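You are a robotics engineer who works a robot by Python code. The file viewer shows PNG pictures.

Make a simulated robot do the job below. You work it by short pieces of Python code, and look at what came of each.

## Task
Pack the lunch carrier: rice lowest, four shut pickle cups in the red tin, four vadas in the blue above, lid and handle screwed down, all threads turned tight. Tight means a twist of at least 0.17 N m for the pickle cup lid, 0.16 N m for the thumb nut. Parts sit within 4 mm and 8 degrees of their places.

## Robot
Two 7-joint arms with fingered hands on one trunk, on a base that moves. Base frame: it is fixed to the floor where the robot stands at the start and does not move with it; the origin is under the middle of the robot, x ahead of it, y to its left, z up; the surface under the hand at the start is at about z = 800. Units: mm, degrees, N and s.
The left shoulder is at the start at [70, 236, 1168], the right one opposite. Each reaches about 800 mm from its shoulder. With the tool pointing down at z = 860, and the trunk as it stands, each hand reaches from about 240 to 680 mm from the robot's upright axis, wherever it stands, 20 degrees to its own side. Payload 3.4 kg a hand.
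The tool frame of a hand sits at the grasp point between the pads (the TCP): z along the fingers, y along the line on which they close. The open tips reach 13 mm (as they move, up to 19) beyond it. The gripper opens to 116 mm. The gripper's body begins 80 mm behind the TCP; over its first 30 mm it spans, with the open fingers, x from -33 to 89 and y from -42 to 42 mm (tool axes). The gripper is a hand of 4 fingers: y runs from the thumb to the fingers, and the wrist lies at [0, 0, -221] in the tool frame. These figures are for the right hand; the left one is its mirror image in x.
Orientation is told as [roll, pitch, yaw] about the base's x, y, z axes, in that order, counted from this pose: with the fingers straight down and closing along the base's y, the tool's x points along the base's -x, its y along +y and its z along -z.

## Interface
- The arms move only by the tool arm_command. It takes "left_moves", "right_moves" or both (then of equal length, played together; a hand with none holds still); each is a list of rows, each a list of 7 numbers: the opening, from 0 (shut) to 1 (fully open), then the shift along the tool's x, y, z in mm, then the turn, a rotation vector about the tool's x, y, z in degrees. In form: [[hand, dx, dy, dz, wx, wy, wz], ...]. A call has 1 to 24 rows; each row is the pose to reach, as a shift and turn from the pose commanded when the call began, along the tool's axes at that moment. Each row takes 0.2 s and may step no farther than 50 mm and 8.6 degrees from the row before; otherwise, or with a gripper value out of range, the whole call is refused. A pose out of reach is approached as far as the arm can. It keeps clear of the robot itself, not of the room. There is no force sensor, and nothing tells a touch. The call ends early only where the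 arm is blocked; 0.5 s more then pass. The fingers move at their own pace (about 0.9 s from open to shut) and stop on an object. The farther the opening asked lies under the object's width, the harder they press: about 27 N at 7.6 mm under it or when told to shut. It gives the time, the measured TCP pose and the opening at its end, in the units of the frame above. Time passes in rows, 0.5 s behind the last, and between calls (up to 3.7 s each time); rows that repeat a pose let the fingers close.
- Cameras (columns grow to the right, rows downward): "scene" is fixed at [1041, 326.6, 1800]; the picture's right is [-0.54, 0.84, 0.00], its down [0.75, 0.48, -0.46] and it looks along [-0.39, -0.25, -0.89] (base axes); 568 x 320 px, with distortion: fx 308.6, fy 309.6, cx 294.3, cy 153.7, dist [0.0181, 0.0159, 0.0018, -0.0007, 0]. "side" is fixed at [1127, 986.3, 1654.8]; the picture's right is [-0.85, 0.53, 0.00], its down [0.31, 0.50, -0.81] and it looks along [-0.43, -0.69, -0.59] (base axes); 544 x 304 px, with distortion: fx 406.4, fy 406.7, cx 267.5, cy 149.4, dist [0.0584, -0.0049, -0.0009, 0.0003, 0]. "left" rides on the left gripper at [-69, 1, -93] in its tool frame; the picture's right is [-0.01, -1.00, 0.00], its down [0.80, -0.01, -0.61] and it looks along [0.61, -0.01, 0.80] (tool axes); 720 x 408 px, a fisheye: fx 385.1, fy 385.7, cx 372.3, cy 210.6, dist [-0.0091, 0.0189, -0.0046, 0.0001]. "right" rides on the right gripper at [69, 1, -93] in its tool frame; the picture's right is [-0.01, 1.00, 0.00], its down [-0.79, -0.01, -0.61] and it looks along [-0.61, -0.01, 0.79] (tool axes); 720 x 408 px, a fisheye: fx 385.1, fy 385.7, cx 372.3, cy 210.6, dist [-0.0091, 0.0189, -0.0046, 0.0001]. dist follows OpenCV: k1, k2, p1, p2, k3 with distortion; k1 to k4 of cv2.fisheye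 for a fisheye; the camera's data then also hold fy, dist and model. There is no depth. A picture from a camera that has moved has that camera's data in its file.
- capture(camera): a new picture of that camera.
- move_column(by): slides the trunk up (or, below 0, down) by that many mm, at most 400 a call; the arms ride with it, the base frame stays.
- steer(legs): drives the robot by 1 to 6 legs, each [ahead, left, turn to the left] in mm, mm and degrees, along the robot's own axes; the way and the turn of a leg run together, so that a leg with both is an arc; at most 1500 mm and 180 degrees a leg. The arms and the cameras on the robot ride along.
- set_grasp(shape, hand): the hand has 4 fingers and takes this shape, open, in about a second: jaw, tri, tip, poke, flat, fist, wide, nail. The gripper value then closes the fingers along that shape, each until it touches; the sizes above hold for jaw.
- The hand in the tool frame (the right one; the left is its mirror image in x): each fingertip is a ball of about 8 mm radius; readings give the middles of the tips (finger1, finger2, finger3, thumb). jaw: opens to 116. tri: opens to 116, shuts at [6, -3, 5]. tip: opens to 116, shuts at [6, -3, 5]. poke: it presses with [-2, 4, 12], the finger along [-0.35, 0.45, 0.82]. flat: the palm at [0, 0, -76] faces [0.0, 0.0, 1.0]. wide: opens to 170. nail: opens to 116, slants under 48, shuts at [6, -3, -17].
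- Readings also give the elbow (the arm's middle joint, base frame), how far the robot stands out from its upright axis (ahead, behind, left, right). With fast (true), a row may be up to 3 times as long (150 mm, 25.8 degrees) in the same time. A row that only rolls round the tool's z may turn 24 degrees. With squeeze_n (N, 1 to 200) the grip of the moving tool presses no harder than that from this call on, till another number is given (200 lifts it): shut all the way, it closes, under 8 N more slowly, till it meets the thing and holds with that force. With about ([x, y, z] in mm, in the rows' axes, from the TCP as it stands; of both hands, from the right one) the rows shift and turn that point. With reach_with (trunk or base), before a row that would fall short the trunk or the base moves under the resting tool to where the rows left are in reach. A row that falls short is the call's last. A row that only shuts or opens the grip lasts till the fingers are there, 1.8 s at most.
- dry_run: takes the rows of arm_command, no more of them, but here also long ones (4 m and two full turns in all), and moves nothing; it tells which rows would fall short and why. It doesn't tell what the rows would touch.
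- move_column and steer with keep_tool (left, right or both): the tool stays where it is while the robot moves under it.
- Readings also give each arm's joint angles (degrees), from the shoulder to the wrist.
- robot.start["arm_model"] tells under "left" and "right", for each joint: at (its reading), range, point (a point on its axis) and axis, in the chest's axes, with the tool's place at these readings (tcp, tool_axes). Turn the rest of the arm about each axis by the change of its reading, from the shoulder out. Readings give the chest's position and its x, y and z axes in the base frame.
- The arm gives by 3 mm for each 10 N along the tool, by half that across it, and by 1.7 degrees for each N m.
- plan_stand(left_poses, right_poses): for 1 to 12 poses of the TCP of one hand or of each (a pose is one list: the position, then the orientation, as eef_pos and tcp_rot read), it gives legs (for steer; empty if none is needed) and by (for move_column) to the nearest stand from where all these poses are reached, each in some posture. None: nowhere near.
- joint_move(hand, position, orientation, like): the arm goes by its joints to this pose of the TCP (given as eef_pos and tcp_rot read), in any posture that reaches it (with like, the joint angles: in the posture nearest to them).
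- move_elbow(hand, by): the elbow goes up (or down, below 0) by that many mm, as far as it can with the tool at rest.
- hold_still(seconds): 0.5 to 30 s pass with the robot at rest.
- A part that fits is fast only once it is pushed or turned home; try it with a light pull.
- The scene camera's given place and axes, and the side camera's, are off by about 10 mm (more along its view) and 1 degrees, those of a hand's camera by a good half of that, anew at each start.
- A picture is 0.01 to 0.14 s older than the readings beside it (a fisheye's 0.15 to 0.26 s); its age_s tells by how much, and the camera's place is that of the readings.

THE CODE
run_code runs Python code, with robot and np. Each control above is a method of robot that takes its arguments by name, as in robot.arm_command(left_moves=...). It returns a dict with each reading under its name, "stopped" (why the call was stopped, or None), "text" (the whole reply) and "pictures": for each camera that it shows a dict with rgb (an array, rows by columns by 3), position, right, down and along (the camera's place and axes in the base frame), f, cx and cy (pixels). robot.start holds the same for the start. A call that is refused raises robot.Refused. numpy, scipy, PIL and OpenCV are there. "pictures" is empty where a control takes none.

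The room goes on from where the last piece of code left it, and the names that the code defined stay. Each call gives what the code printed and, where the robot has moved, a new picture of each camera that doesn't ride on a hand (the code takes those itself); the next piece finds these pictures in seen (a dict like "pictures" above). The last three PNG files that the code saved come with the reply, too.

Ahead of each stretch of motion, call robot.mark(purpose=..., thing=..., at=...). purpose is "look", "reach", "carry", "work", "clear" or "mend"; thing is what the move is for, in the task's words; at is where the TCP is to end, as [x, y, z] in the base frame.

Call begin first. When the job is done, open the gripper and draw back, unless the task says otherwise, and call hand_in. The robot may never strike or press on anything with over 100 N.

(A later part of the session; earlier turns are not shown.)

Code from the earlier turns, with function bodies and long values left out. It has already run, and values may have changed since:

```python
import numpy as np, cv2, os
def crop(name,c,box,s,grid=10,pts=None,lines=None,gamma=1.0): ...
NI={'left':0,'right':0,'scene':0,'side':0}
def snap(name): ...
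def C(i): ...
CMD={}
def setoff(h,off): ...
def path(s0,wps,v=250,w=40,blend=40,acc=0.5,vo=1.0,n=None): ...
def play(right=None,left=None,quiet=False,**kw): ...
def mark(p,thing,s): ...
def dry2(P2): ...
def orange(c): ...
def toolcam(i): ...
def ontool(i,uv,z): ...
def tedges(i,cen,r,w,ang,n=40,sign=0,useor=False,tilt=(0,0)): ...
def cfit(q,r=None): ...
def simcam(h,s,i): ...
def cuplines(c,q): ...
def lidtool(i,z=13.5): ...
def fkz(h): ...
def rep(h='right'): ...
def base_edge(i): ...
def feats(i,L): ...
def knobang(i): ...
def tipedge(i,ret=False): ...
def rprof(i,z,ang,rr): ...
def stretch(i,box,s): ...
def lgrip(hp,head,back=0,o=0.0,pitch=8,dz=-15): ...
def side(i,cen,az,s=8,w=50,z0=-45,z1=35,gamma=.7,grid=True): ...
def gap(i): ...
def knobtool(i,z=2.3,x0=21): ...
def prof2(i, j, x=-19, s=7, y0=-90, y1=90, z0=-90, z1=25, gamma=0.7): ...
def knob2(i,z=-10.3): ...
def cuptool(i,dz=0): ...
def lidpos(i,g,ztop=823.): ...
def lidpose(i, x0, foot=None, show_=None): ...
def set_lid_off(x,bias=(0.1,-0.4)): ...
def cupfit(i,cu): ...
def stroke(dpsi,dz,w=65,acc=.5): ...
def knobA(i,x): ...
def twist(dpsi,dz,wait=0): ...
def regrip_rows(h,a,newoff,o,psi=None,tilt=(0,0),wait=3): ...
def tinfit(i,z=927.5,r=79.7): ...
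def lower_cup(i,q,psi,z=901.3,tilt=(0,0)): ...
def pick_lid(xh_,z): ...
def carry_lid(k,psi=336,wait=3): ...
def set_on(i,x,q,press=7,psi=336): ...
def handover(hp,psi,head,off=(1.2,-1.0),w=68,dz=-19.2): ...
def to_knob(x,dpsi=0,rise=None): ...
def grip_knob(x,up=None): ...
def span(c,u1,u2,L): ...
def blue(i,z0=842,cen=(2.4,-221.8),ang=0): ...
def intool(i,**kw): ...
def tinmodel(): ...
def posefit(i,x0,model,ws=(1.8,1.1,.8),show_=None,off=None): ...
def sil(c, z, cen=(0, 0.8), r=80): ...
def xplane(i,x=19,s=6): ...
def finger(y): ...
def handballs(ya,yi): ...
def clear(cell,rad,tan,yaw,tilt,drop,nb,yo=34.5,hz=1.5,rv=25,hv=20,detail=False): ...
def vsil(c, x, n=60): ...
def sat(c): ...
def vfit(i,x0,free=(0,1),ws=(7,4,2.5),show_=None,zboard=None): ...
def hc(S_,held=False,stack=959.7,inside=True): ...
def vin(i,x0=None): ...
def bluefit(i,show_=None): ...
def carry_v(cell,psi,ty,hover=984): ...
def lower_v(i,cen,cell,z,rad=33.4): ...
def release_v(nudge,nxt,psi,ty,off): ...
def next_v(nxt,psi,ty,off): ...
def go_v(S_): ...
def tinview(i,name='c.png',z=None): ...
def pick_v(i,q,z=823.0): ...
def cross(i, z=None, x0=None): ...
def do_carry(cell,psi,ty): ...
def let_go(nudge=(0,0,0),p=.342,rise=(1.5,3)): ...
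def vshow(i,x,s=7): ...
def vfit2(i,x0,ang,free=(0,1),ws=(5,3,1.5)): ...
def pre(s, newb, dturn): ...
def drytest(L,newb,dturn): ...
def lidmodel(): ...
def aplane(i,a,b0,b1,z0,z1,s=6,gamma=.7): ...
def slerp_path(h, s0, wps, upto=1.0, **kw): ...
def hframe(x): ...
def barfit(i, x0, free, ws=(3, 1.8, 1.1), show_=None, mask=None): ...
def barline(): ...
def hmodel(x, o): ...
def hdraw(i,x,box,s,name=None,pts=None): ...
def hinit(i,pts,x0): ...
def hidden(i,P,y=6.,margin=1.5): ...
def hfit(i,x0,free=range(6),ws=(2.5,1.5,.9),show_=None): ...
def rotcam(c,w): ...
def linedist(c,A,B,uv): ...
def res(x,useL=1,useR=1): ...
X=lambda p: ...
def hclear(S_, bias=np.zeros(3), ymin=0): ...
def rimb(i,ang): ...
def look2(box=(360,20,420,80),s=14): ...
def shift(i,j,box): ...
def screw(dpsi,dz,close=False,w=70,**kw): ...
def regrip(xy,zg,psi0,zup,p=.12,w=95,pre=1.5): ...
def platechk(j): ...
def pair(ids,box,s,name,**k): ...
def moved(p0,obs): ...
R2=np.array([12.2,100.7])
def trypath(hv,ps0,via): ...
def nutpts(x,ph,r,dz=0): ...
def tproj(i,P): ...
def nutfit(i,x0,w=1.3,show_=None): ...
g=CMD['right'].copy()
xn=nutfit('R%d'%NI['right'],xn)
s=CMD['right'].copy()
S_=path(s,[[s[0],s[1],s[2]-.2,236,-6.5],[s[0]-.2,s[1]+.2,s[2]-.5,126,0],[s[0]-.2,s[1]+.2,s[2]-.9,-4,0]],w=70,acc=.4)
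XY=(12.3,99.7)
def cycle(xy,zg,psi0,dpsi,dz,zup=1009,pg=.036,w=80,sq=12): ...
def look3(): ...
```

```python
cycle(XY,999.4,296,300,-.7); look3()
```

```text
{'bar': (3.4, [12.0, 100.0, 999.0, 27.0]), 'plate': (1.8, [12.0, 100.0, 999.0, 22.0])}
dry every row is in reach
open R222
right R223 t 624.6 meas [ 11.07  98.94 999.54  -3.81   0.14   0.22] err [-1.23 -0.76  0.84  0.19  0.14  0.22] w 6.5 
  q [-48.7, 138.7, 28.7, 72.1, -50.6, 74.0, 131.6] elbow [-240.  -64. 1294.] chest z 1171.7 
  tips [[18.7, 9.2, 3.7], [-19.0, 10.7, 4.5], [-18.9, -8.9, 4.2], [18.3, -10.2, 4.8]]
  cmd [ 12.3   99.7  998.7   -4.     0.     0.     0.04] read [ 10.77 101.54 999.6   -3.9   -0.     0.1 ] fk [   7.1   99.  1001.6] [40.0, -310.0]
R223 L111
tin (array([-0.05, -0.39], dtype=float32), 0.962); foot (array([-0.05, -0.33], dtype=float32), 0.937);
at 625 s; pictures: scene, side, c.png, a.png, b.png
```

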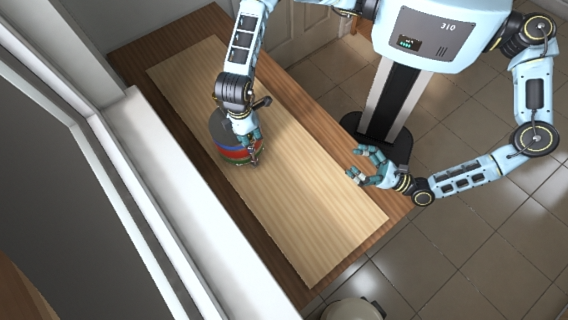

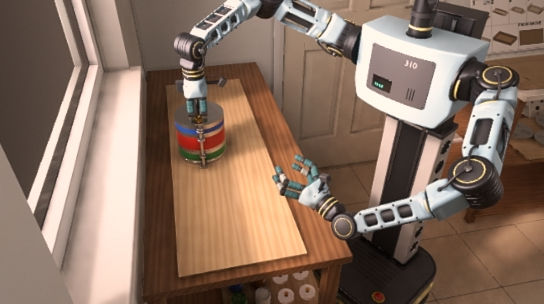

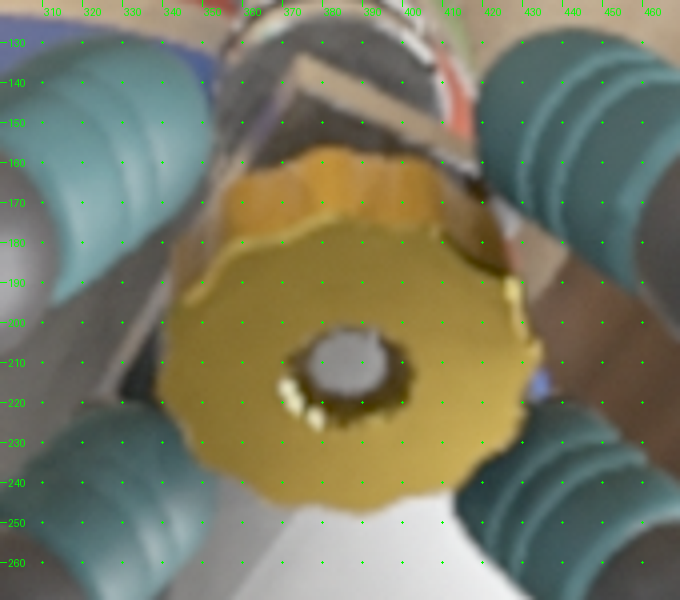

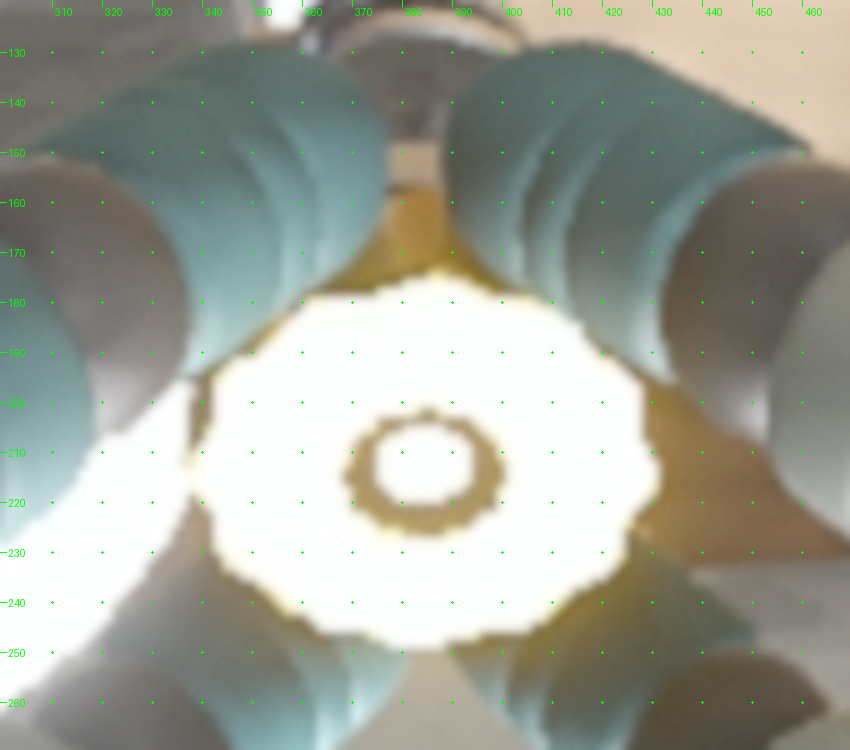

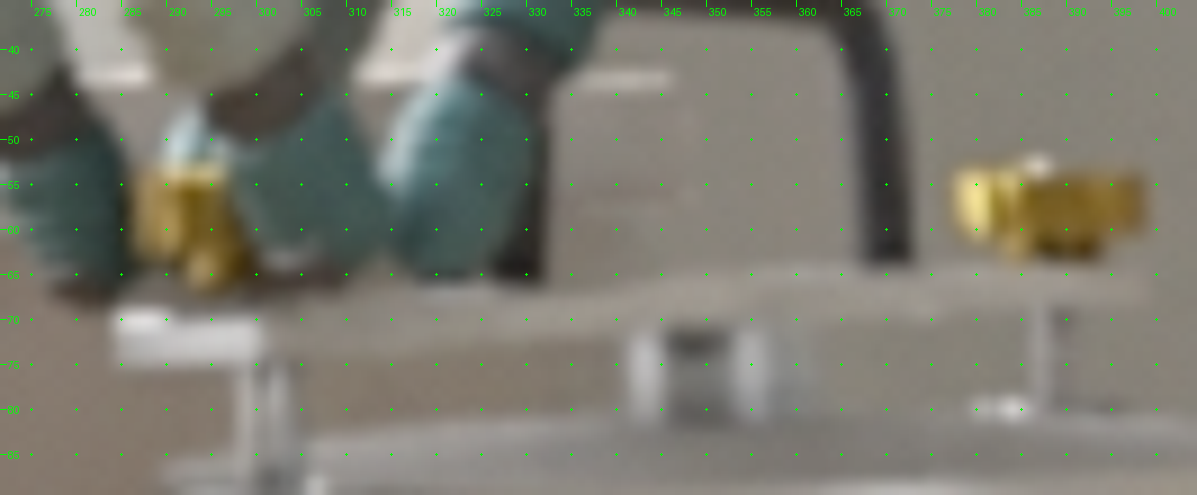

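```python
cycle(XY,998.9,296,300,-.5); look3()
```

```text
{'bar': (3.3, [12.0, 100.0, 998.0, 27.0]), 'plate': (1.4, [12.0, 100.0, 998.0, 22.0])}
dry every row is in reach
open R224
right R225 t 636.0 meas [ 12.08 100.16 999.2   -4.07   0.16  -0.33] err [-0.22  0.46  0.8  -0.07  0.16 -0.33] w 4.9 
  q [-48.6, 138.7, 28.6, 72.4, -50.9, 73.5, 132.1] elbow [-243.  -66. 1292.] chest z 1172.1 
  tips [[18.8, 9.8, 4.2], [-18.5, 10.9, 5.1], [-18.6, -9.7, 3.9], [19.5, -10.6, 5.6]]
  cmd [ 12.3   99.7  998.4   -4.     0.     0.     0.04] read [ 11.12 101.86 999.6   -4.1   -0.    -0.3 ] fk [   7.4   99.2 1001.6] [40.0, -310.0]
R225 L112
tin (array([-0.08, -0.3 ], dtype=float32), 0.973); foot (array([ 0.01, -0.18], dtype=float32), 0.936);
at 636 s; pictures: scene, side, c.png, a.png, b.png
```

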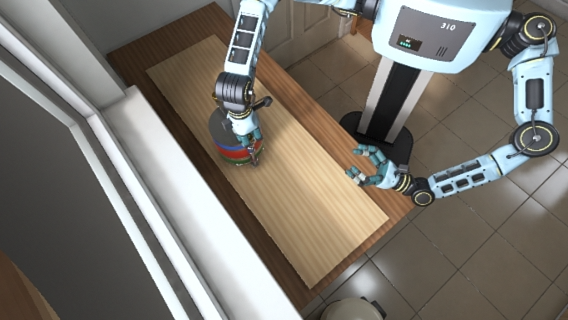

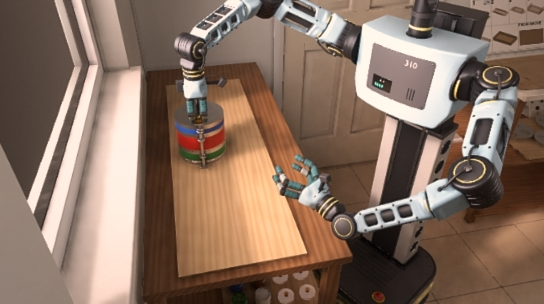

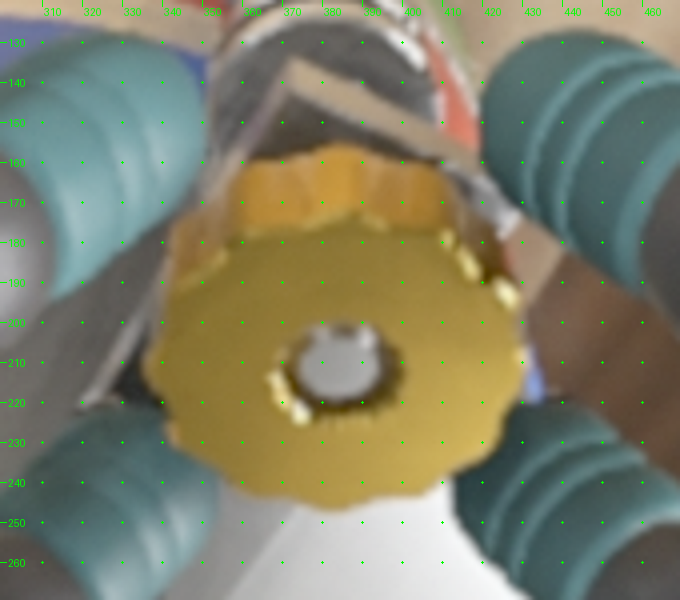

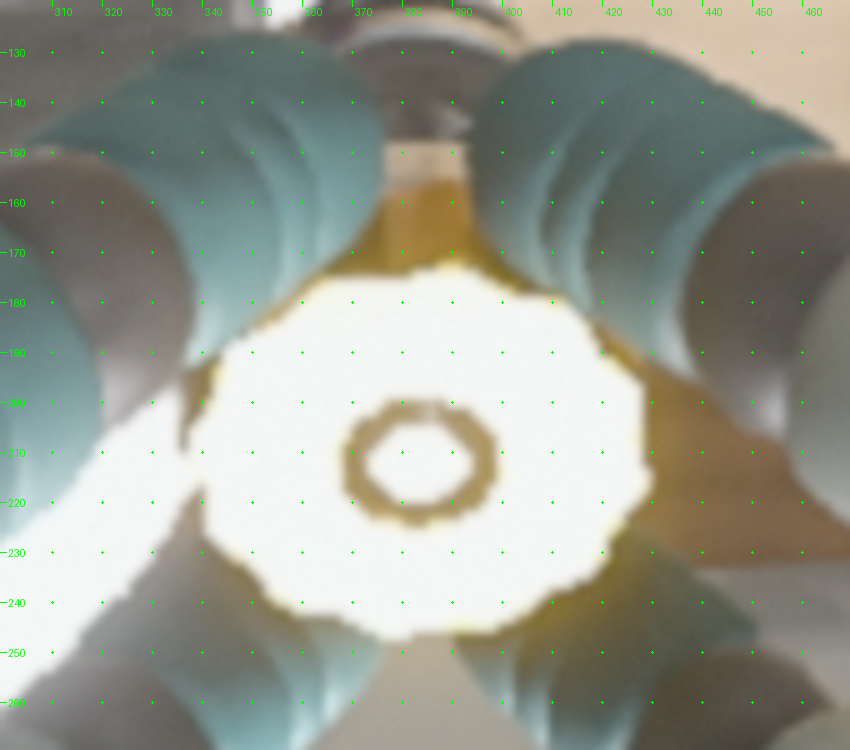

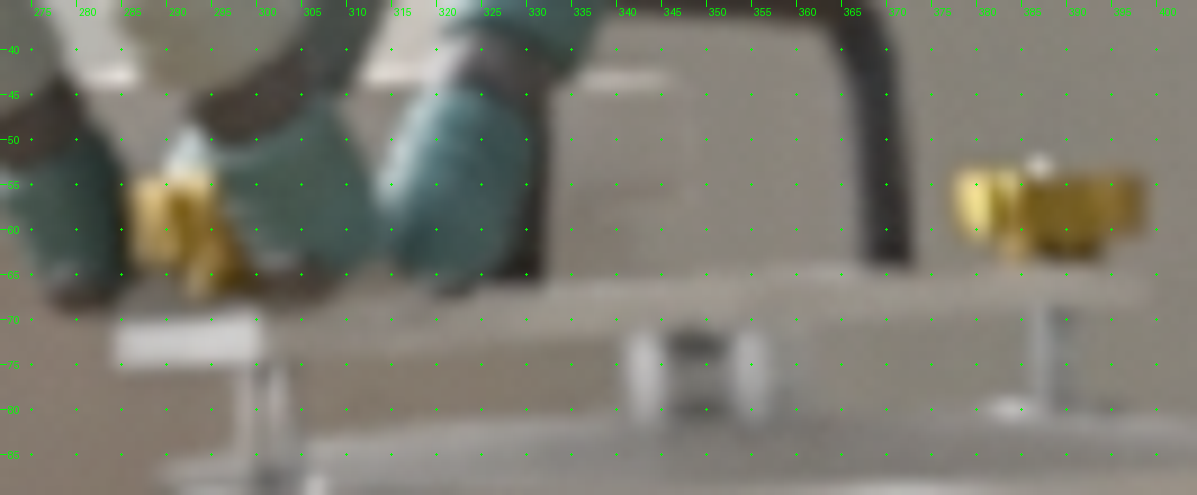

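```python
cycle(XY,998.5,296,200,-.3,sq=14); look3()
```

```text
{'bar': (3.2, [12.0, 100.0, 998.0, 147.0]), 'plate': (1.2, [12.0, 100.0, 998.0, 96.0])}
dry every row is in reach
open R226
right R227 t 646.6 meas [ 12.69 101.61 999.72  95.88  -0.15  -0.02] err [ 0.39  1.91  1.52 -0.12 -0.15 -0.02] w 8.2 
  q [-48.9, 138.7, 28.9, 72.0, -50.7, 73.9, 31.9] elbow [-239.  -65. 1294.] chest z 1171.6 
  tips [[18.5, 10.0, 3.3], [-19.3, 7.8, 3.0], [-18.3, -8.1, 4.0], [19.3, -10.2, 3.2]]
  cmd [ 12.3   99.7  998.2   96.     0.     0.     0.04] read [ 10.02 102.45 997.5   95.9   -0.3    0.  ] fk [   8.9   99.2 1001. ] [140.0, -210.0]
R227 L113
tin (array([ 0.12, -0.24], dtype=float32), 0.972); foot (array([ 0.17, -0.26], dtype=float32), 0.932);
at 647 s; pictures: scene, side, c.png, a.png, b.png
```

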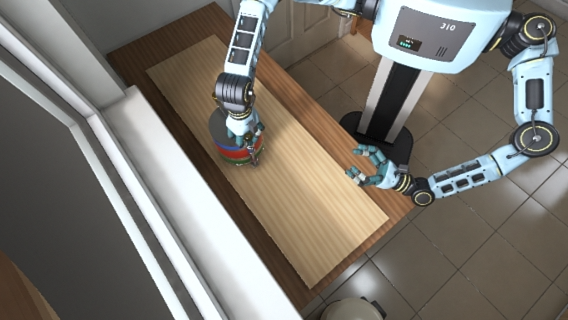

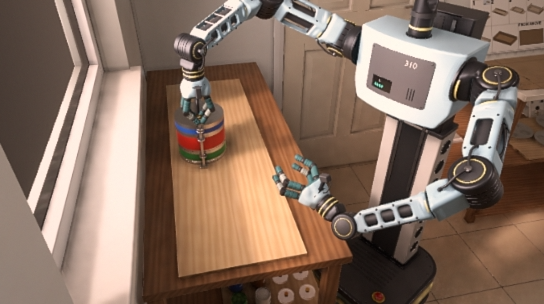

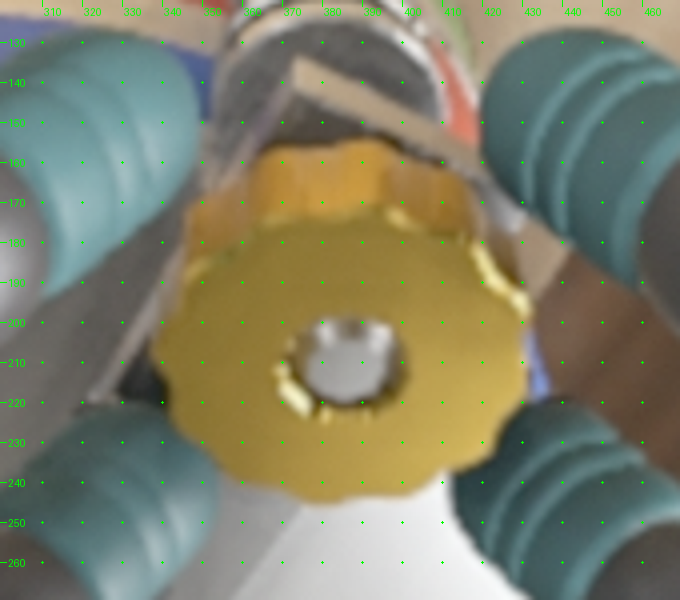

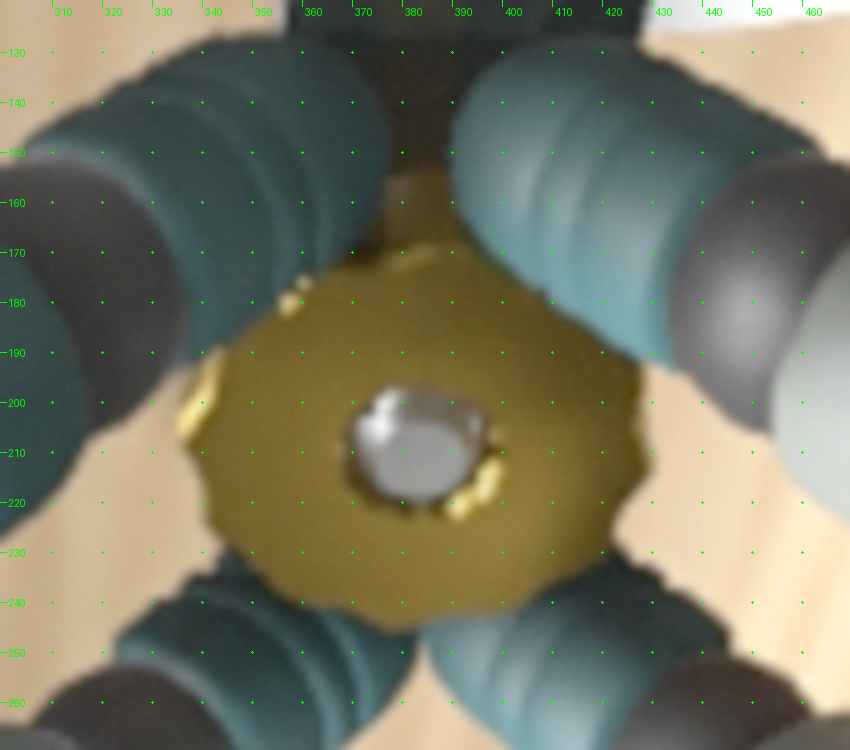

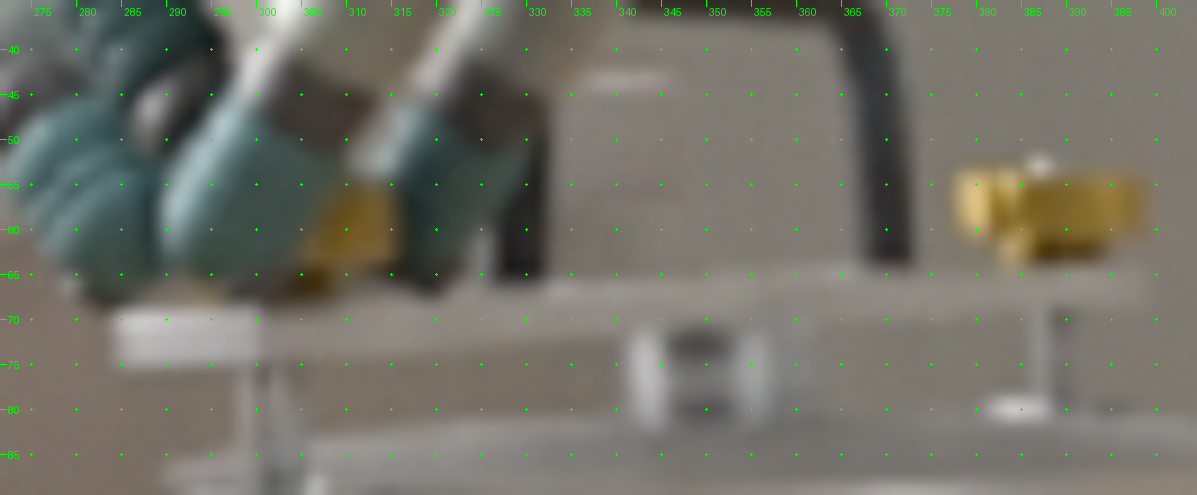

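```python
screw(50,-.1,w=40); look3()
```

```text
dry every row is in reach
right R228 t 648.8 meas [ 12.69 100.32 998.54  45.98   0.02   0.14] err [ 0.39  0.62  0.44 -0.02  0.02  0.14] w 7.8 
  q [-48.7, 138.7, 28.7, 72.1, -50.8, 73.9, 81.9] elbow [-244.  -65. 1294.] chest z 1170.4 
  tips [[18.9, 9.2, 4.8], [-19.3, 7.8, 3.0], [-19.0, -7.2, 3.4], [19.3, -10.2, 3.2]]
  cmd [ 12.3   99.7  998.1   46.     0.     0.     0.04] read [ 12.32 101.62 998.2   46.1    0.1    0.2 ] fk [   8.6   99.4 1000.1] [90.0, -260.0]
R228 L114
tin (array([ 0.26, -0.46], dtype=float32), 0.944); foot (array([ 0.36, -0.25], dtype=float32), 0.927);
at 649 s; pictures: scene, side, a.png, b.png
```

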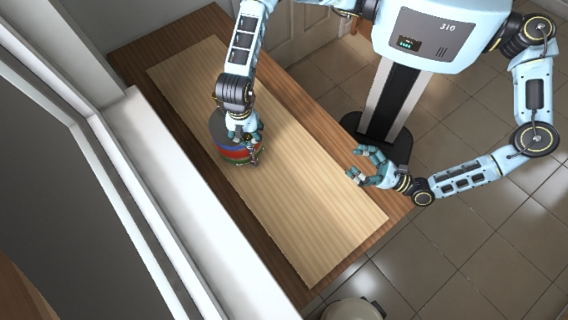

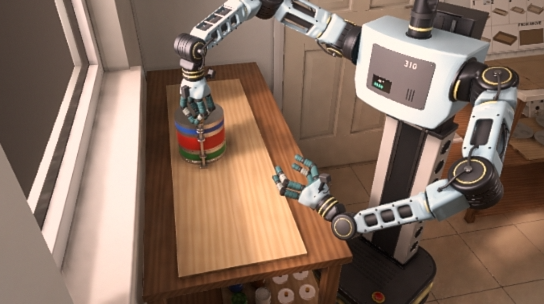

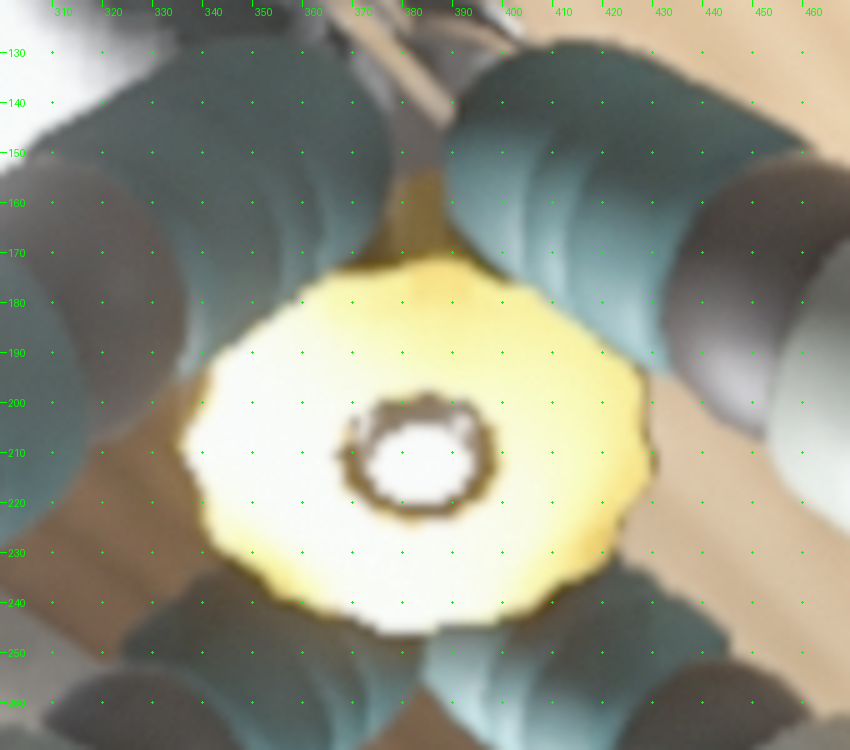

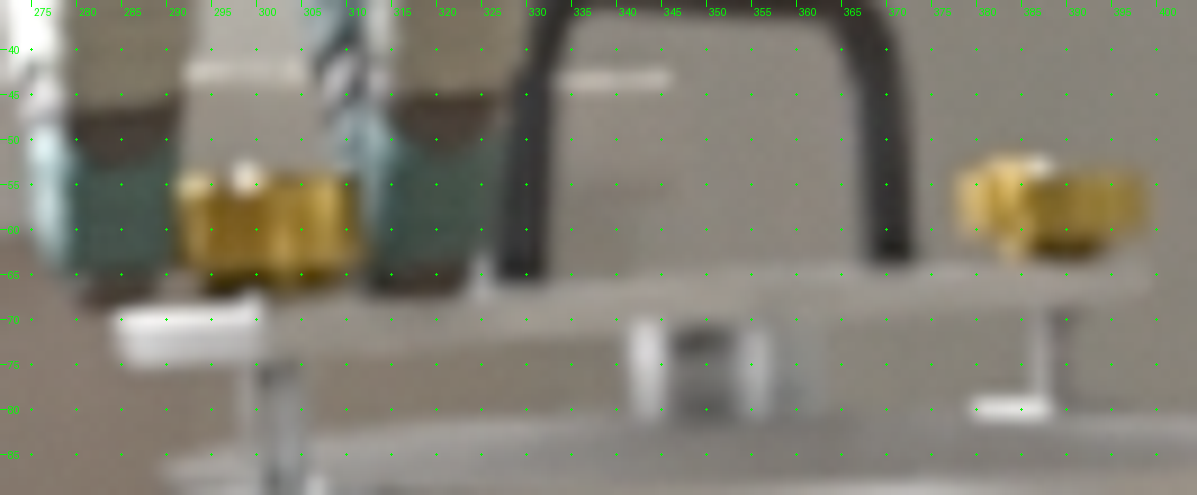

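```python
screw(49,-.1,w=40); look3()
```

```text
dry every row is in reach
right R229 t 651.2 meas [ 11.11  99.3  998.51  -2.86   0.03   0.07] err [-1.19 -0.4   0.51  0.14  0.03  0.07] w 4.6 
  q [-49.0, 138.2, 29.3, 72.2, -51.3, 74.1, 130.8] elbow [-243.  -66. 1293.] chest z 1169.8 
  tips [[19.5, 6.2, 3.1], [-19.2, 8.7, 4.3], [-18.8, -4.7, 2.5], [19.5, -7.6, 3.3]]
  cmd [ 12.3   99.7  998.    -3.     0.     0.     0.04] read [ 11.09 100.59 996.8   -2.8    0.     0.1 ] fk [  7.8  98.8 998.4] [40.0, -310.0]
R229 L115
tin (array([ 0.16, -0.33], dtype=float32), 0.969); foot (array([ 0.11, -0.26], dtype=float32), 0.937);
at 651 s; pictures: scene, side, a.png, b.png
```

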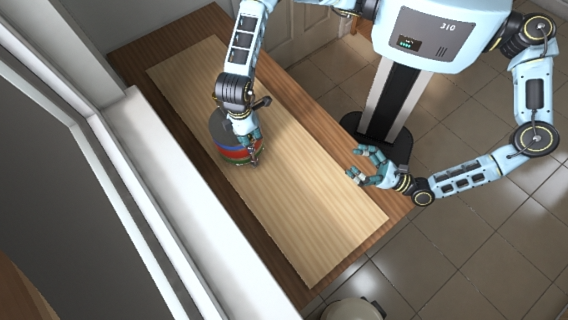

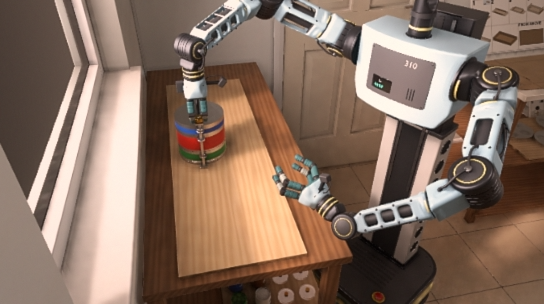

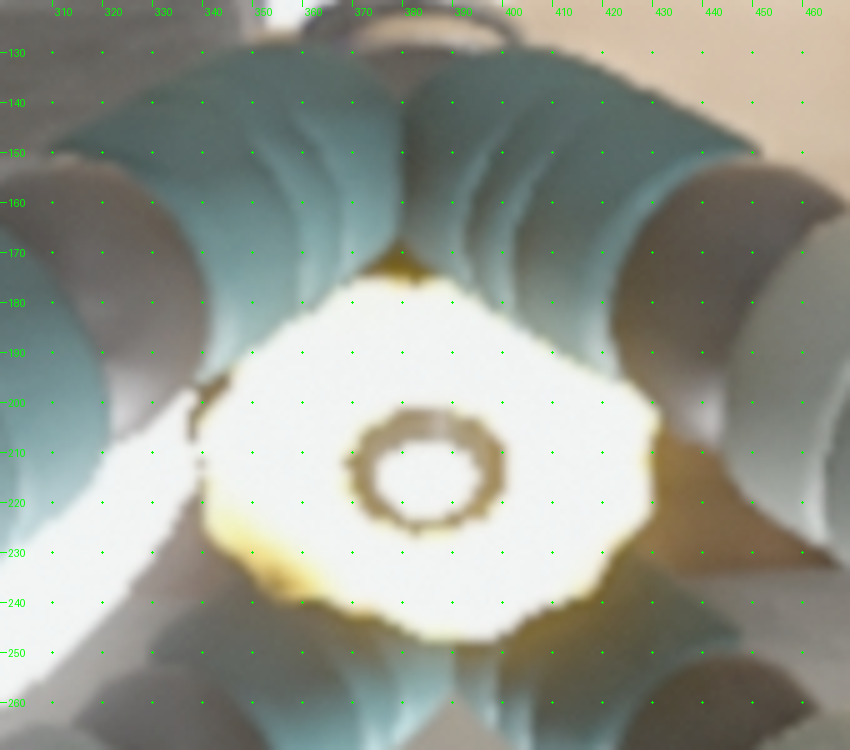

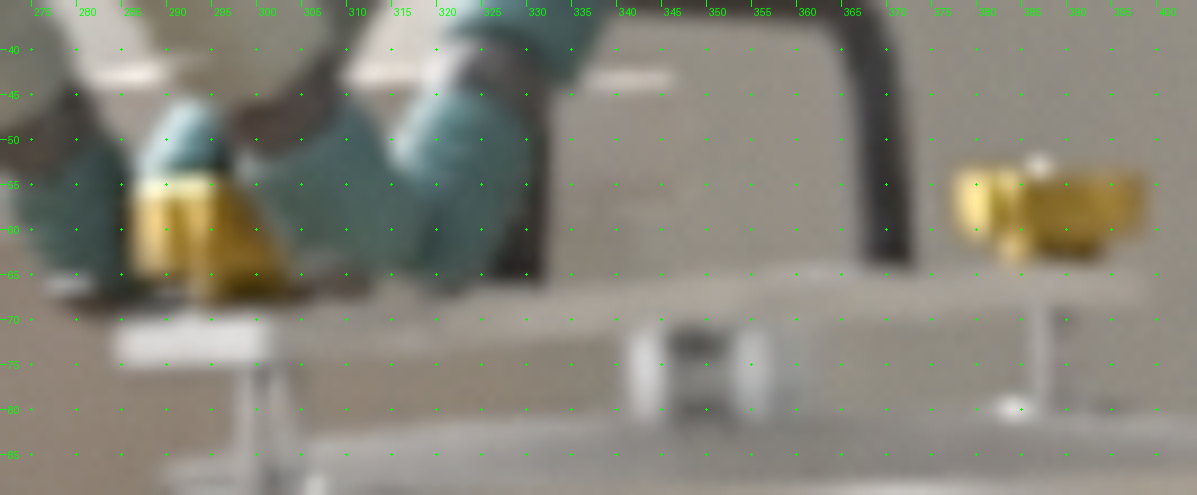

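```python
s=CMD['right'].copy(); g=s.copy(); g[3]-=14
play(right=np.vstack([[s],path(s,[g],w=20,acc=.3)]),squeeze_n=200); rep(); look3()
```

```text
right R230 t 653.3 meas [ 11.6  100.06 999.55 -16.63   0.31   0.13] err [-0.7   0.36  1.55  0.37  0.31  0.13] w 2.4 
  q [-48.3, 139.8, 27.0, 71.8, -49.0, 73.3, 143.6] elbow [-241.  -62. 1296.] chest z 1169.8 
  tips [[18.6, 7.0, 4.0], [-19.0, 9.8, 4.7], [-19.0, -6.1, 3.7], [18.8, -9.0, 4.7]]
  cmd [ 12.3   99.7  998.   -17.     0.     0.     0.04] read [ 10.87 101.24 998.9  -16.6    0.2    0.  ] fk [  8.   99.8 999.5] [30.0, -320.0]
R230 L116
tin (array([-0.21, -0.19], dtype=float32), 0.977); foot (array([-0.04, -0.14], dtype=float32), 0.938);
at 653 s; pictures: scene, side, a.png, b.png
```

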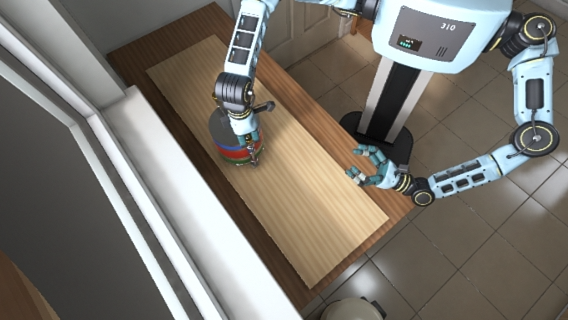

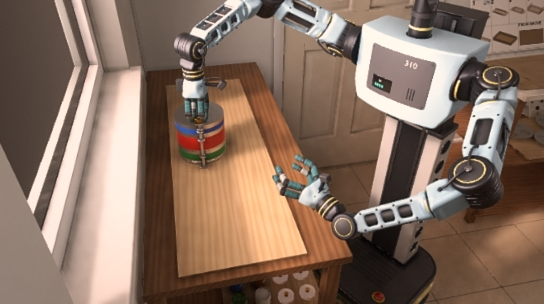

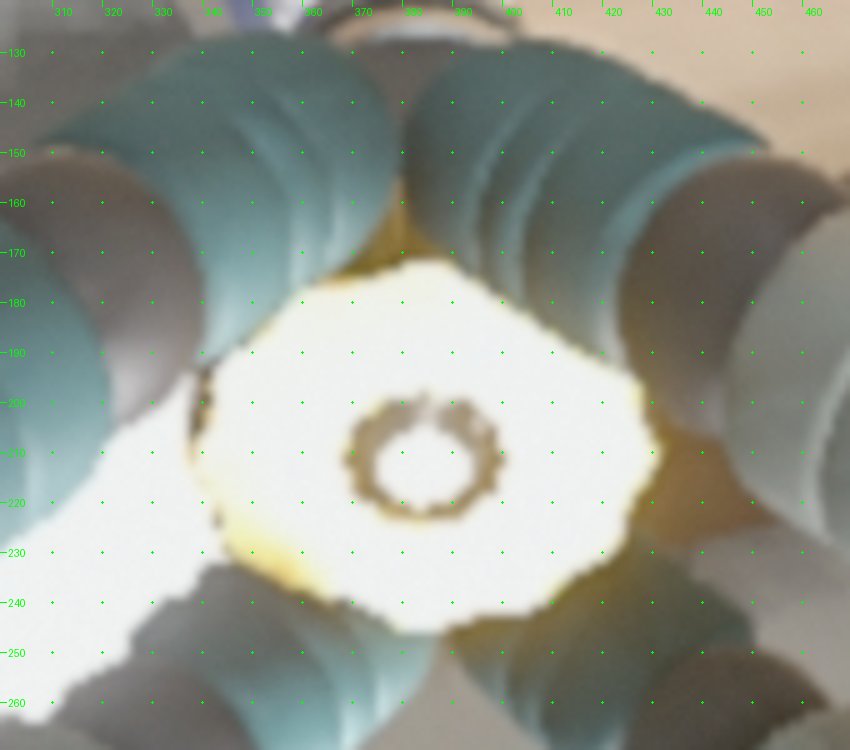

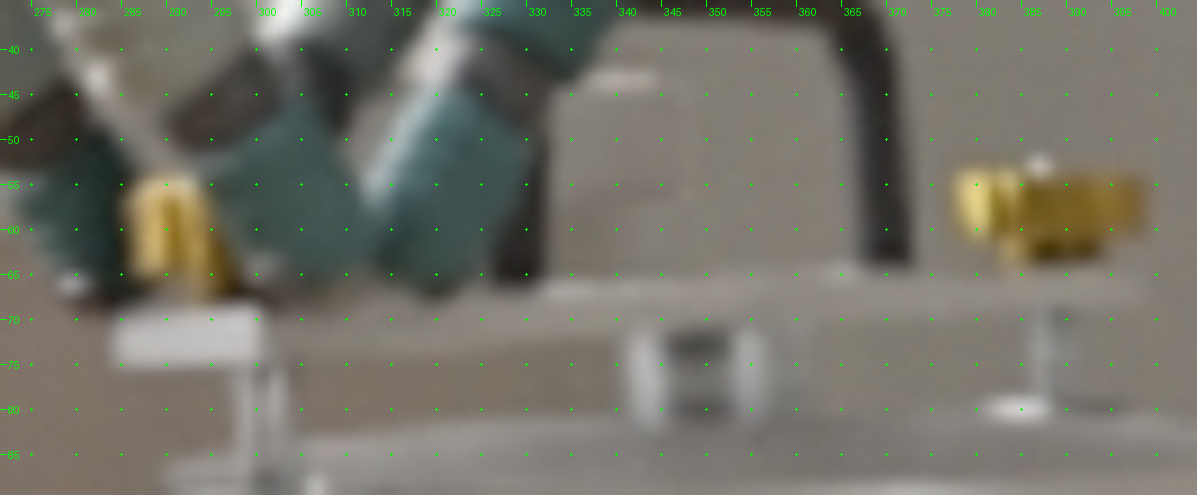

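```python
s=CMD['right'].copy()
o1=s.copy(); o1[6]=.06; o1[3]+=2; o2=o1.copy(); o2[6]=.09; o2[2]+=1.5; o2[3]+=2; o3=o2.copy(); o3[6]=.115; o3[2]+=3; o3[3]+=4
B=path(o3,[[*XY,1009,o3[3]+16],[*XY,1009,55],[*XY,998.2,96]],w=80,v=60,acc=.5,blend=1.5)
S_=np.vstack([[o1,o2,o3],B]); hclear(S_,bias=np.array([-.5,.3,1.]))
if dry2(dict(right=S_)):
    play(right=S_,fast=True); i=snap('right'); crop('c.png',C(i),(300,120,470,270),4,grid=10,gamma=.65); nutfit(i,[0,0,0,0,0,7])
    c_=CMD['right'].copy(); c_[6]=0; c_[2]-=1; e=c_.copy(); e[3]-=12
    play(right=np.array([c_]),squeeze_n=200); play(right=path(c_,[e],w=18,acc=.3)); rep(); look3()
```

```text
{'bar': (5.4, [12.0, 100.0, 1009.0, 29.0]), 'plate': (1.8, [12.0, 100.0, 998.0, -15.0])}
dry every row is in reach
right R231 t 656.4 meas [ 12.3  100.18 998.74  96.04  -0.28   0.3 ] err [ 0.    0.48  0.54  0.04 -0.28  0.3 ] w 19.2 
  q [-54.6, 133.0, 41.9, 72.0, -61.1, 79.5, 35.5] elbow [-234.  -80. 1268.] chest z 1171.7 
  tips [[18.9, 18.2, 4.1], [-19.7, 17.9, 3.7], [-19.2, -17.5, 4.5], [18.5, -18.6, 4.1]]
R232 [-0.04 -1.04  0.12 -1.23 -1.59 21.59] 0.24
right R233 t 657.6 meas [ 12.02  99.56 998.22  95.92  -0.26   0.15] err [-0.28 -0.14  1.02 -0.08 -0.26  0.15] w 0.0 
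  q [-54.7, 133.0, 41.8, 72.0, -61.1, 79.2, 35.7] elbow [-234.  -80. 1268.] chest z 1171.6 
  tips [[18.8, 6.6, 4.8], [-19.1, 6.6, 3.3], [-18.7, -8.1, 3.0], [18.7, -6.3, 3.3]]
right R234 t 659.4 meas [ 12.18 100.4  997.05  84.24  -0.14   0.04] err [-0.12  0.7  -0.15  0.24 -0.14  0.04] w 0.0 
  q [-53.7, 133.5, 40.0, 72.5, -59.9, 78.2, 47.1] elbow [-233.  -80. 1275.] chest z 1170.4 
  tips [[19.4, 4.4, 2.4], [-19.0, 3.0, 3.3], [-18.7, -1.6, 2.0], [21.0, -3.4, 2.7]]
  cmd [ 12.3  99.7 997.2  84.    0.    0.    0. ] read [ 10.29 102.   996.6   84.2   -0.1    0.2 ] fk [  7.8 100.9 997.6] [130.0, -220.0]
R234 L117
tin (array([ 0.16, -0.38], dtype=float32), 0.962); foot (array([ 0.1 , -0.25], dtype=float32), 0.937);
at 659 s; pictures: scene, side, c.png, a.png, b.png
```

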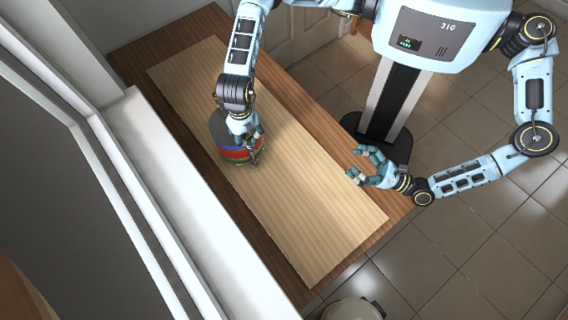

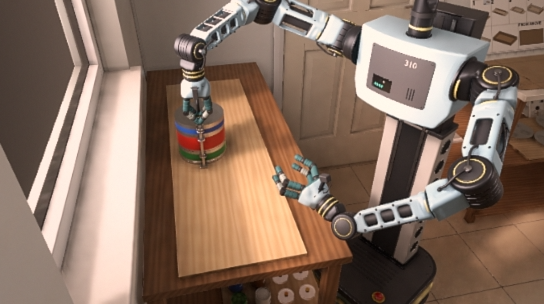

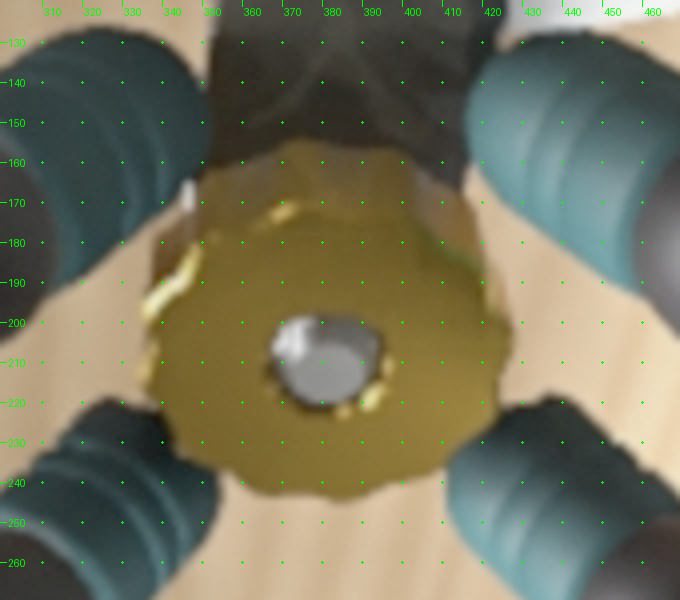

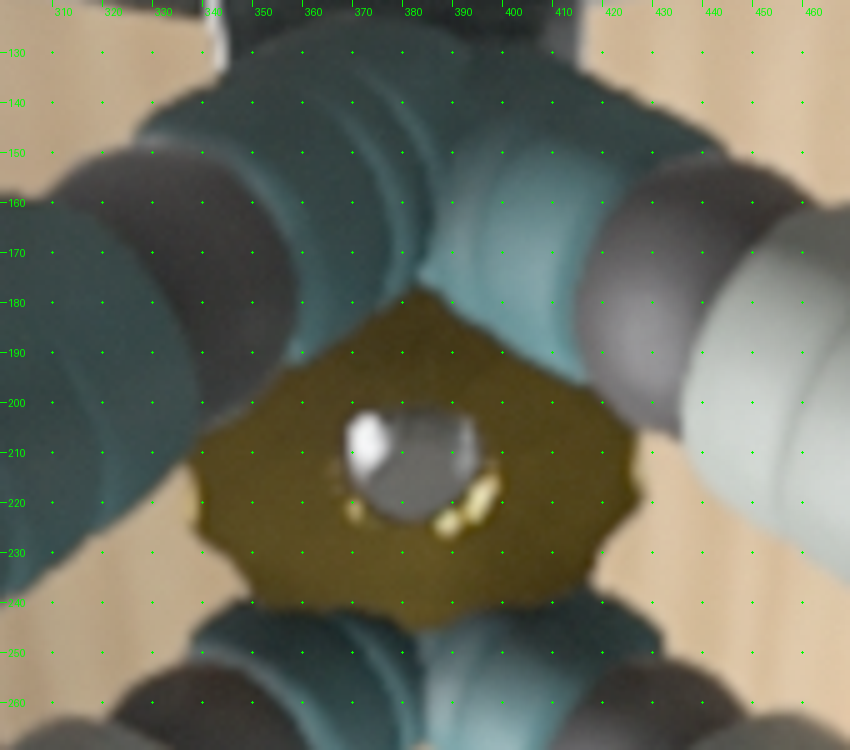

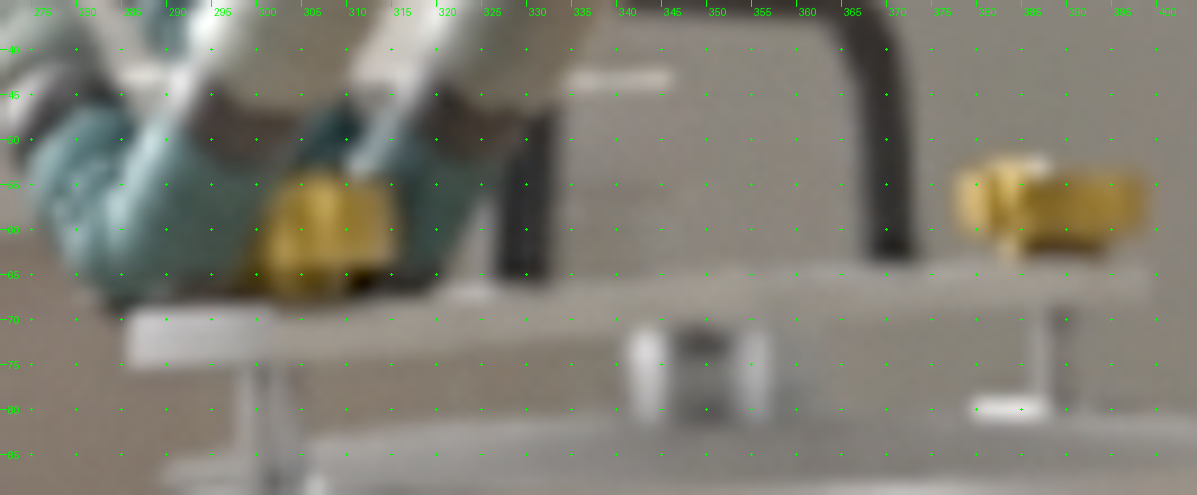

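```python
c_=CMD['right'].copy(); e=c_.copy(); e[3]-=14; e[2]+=.7
play(right=path(c_,[e],w=20,acc=.3)); rep(); look3()
```

```text
right R235 t 661.6 meas [ 10.88  99.96 997.76  70.47  -0.22   0.03] err [-1.42  0.26 -0.14  0.47 -0.22  0.03] w 0.0 
  q [-52.6, 134.4, 37.8, 72.4, -58.2, 77.4, 60.4] elbow [-238.  -74. 1276.] chest z 1171.1 
  tips [[18.7, 3.2, 3.1], [-18.7, 5.8, 3.3], [-18.3, -0.3, 2.3], [21.5, -2.6, 1.3]]
  cmd [ 12.3  99.7 997.9  70.    0.    0.    0. ] read [ 11.94 101.19 997.2   70.4   -0.1    0.1 ] fk [  8.3  99.7 998.6] [120.0, -230.0]
R235 L118
tin (array([-0.1 , -0.49], dtype=float32), 0.951); foot (array([-0.21, -0.42], dtype=float32), 0.925);
at 662 s; pictures: scene, side, a.png, b.png
```

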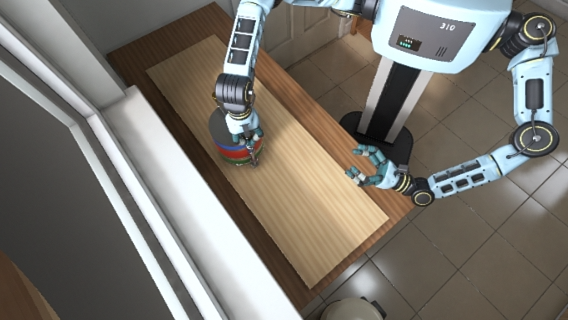

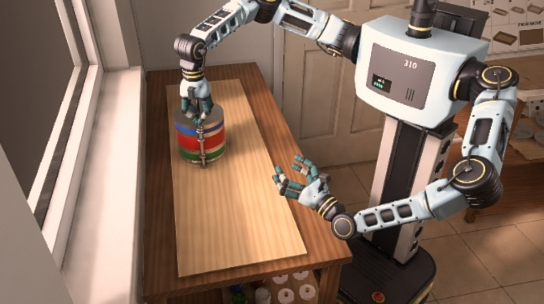

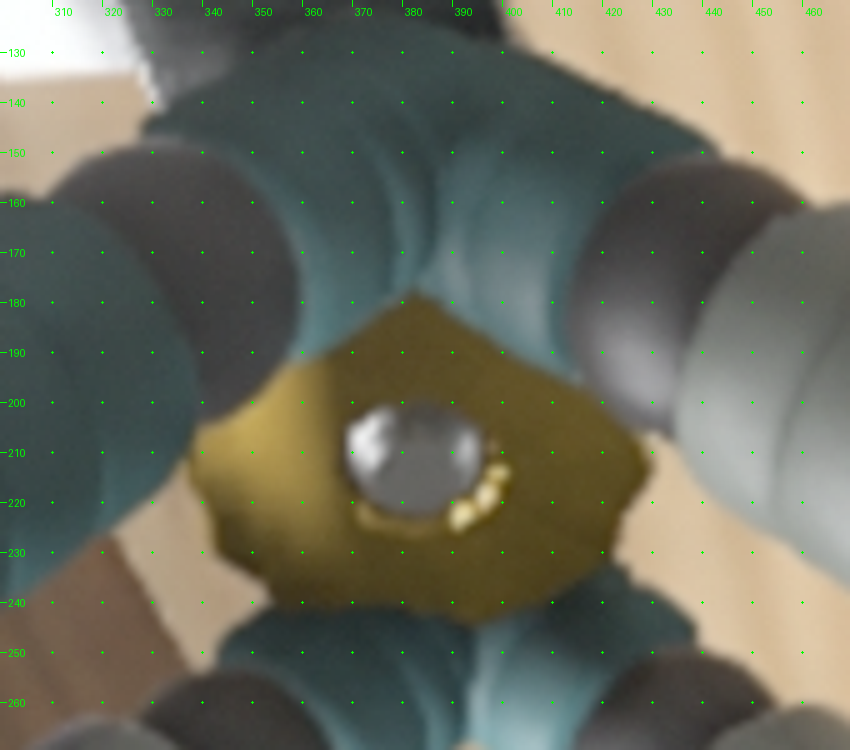

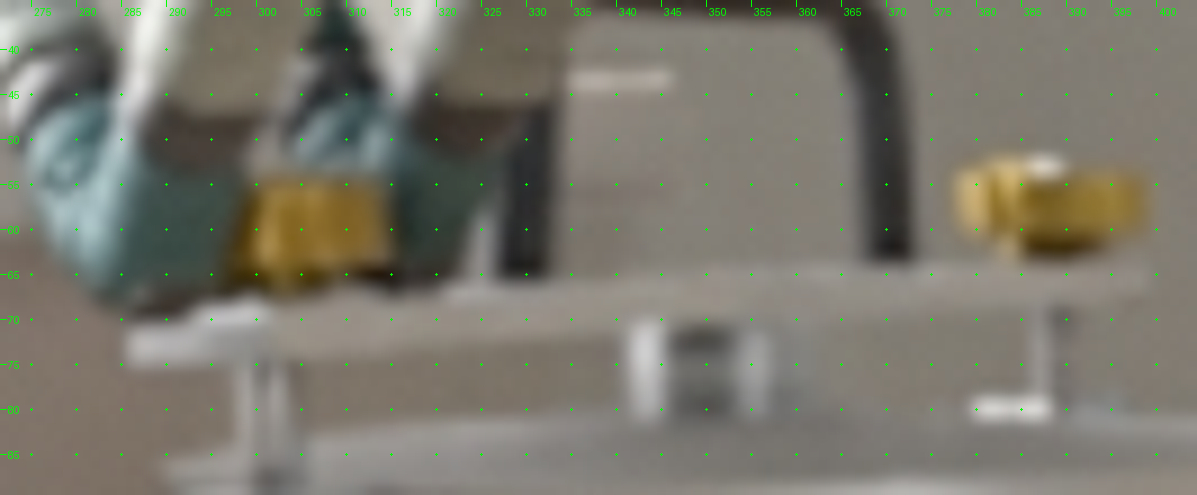

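```python
c_=CMD['right'].copy(); e=c_.copy(); e[3]-=12; e[2]+=1.6
play(right=path(c_,[e],w=25,acc=.3)); rep(); look3()
```

```text
right R236 t 662.8 meas [ 12.99 100.08 998.04  58.58  -0.31   0.3 ] err [ 0.69  0.38 -1.46  0.58 -0.31  0.3 ] w 0.0 
  q [-51.8, 135.3, 35.9, 72.2, -56.7, 76.9, 71.6] elbow [-237.  -74. 1284.] chest z 1171.1 
  tips [[18.7, 3.2, 3.1], [-18.7, 5.8, 3.3], [-18.3, -0.3, 2.3], [21.5, -2.6, 1.3]]
  cmd [ 12.3  99.7 999.5  58.    0.    0.    0. ] read [ 12.26 101.09 997.5   58.6   -0.3    0.3 ] fk [  8.7  98.8 998.4] [100.0, -240.0]
R236 L119
tin (array([ 0.34, -0.79], dtype=float32), 0.964); foot (array([ 0.3 , -0.62], dtype=float32), 0.908);
at 663 s; pictures: scene, side, a.png, b.png
```

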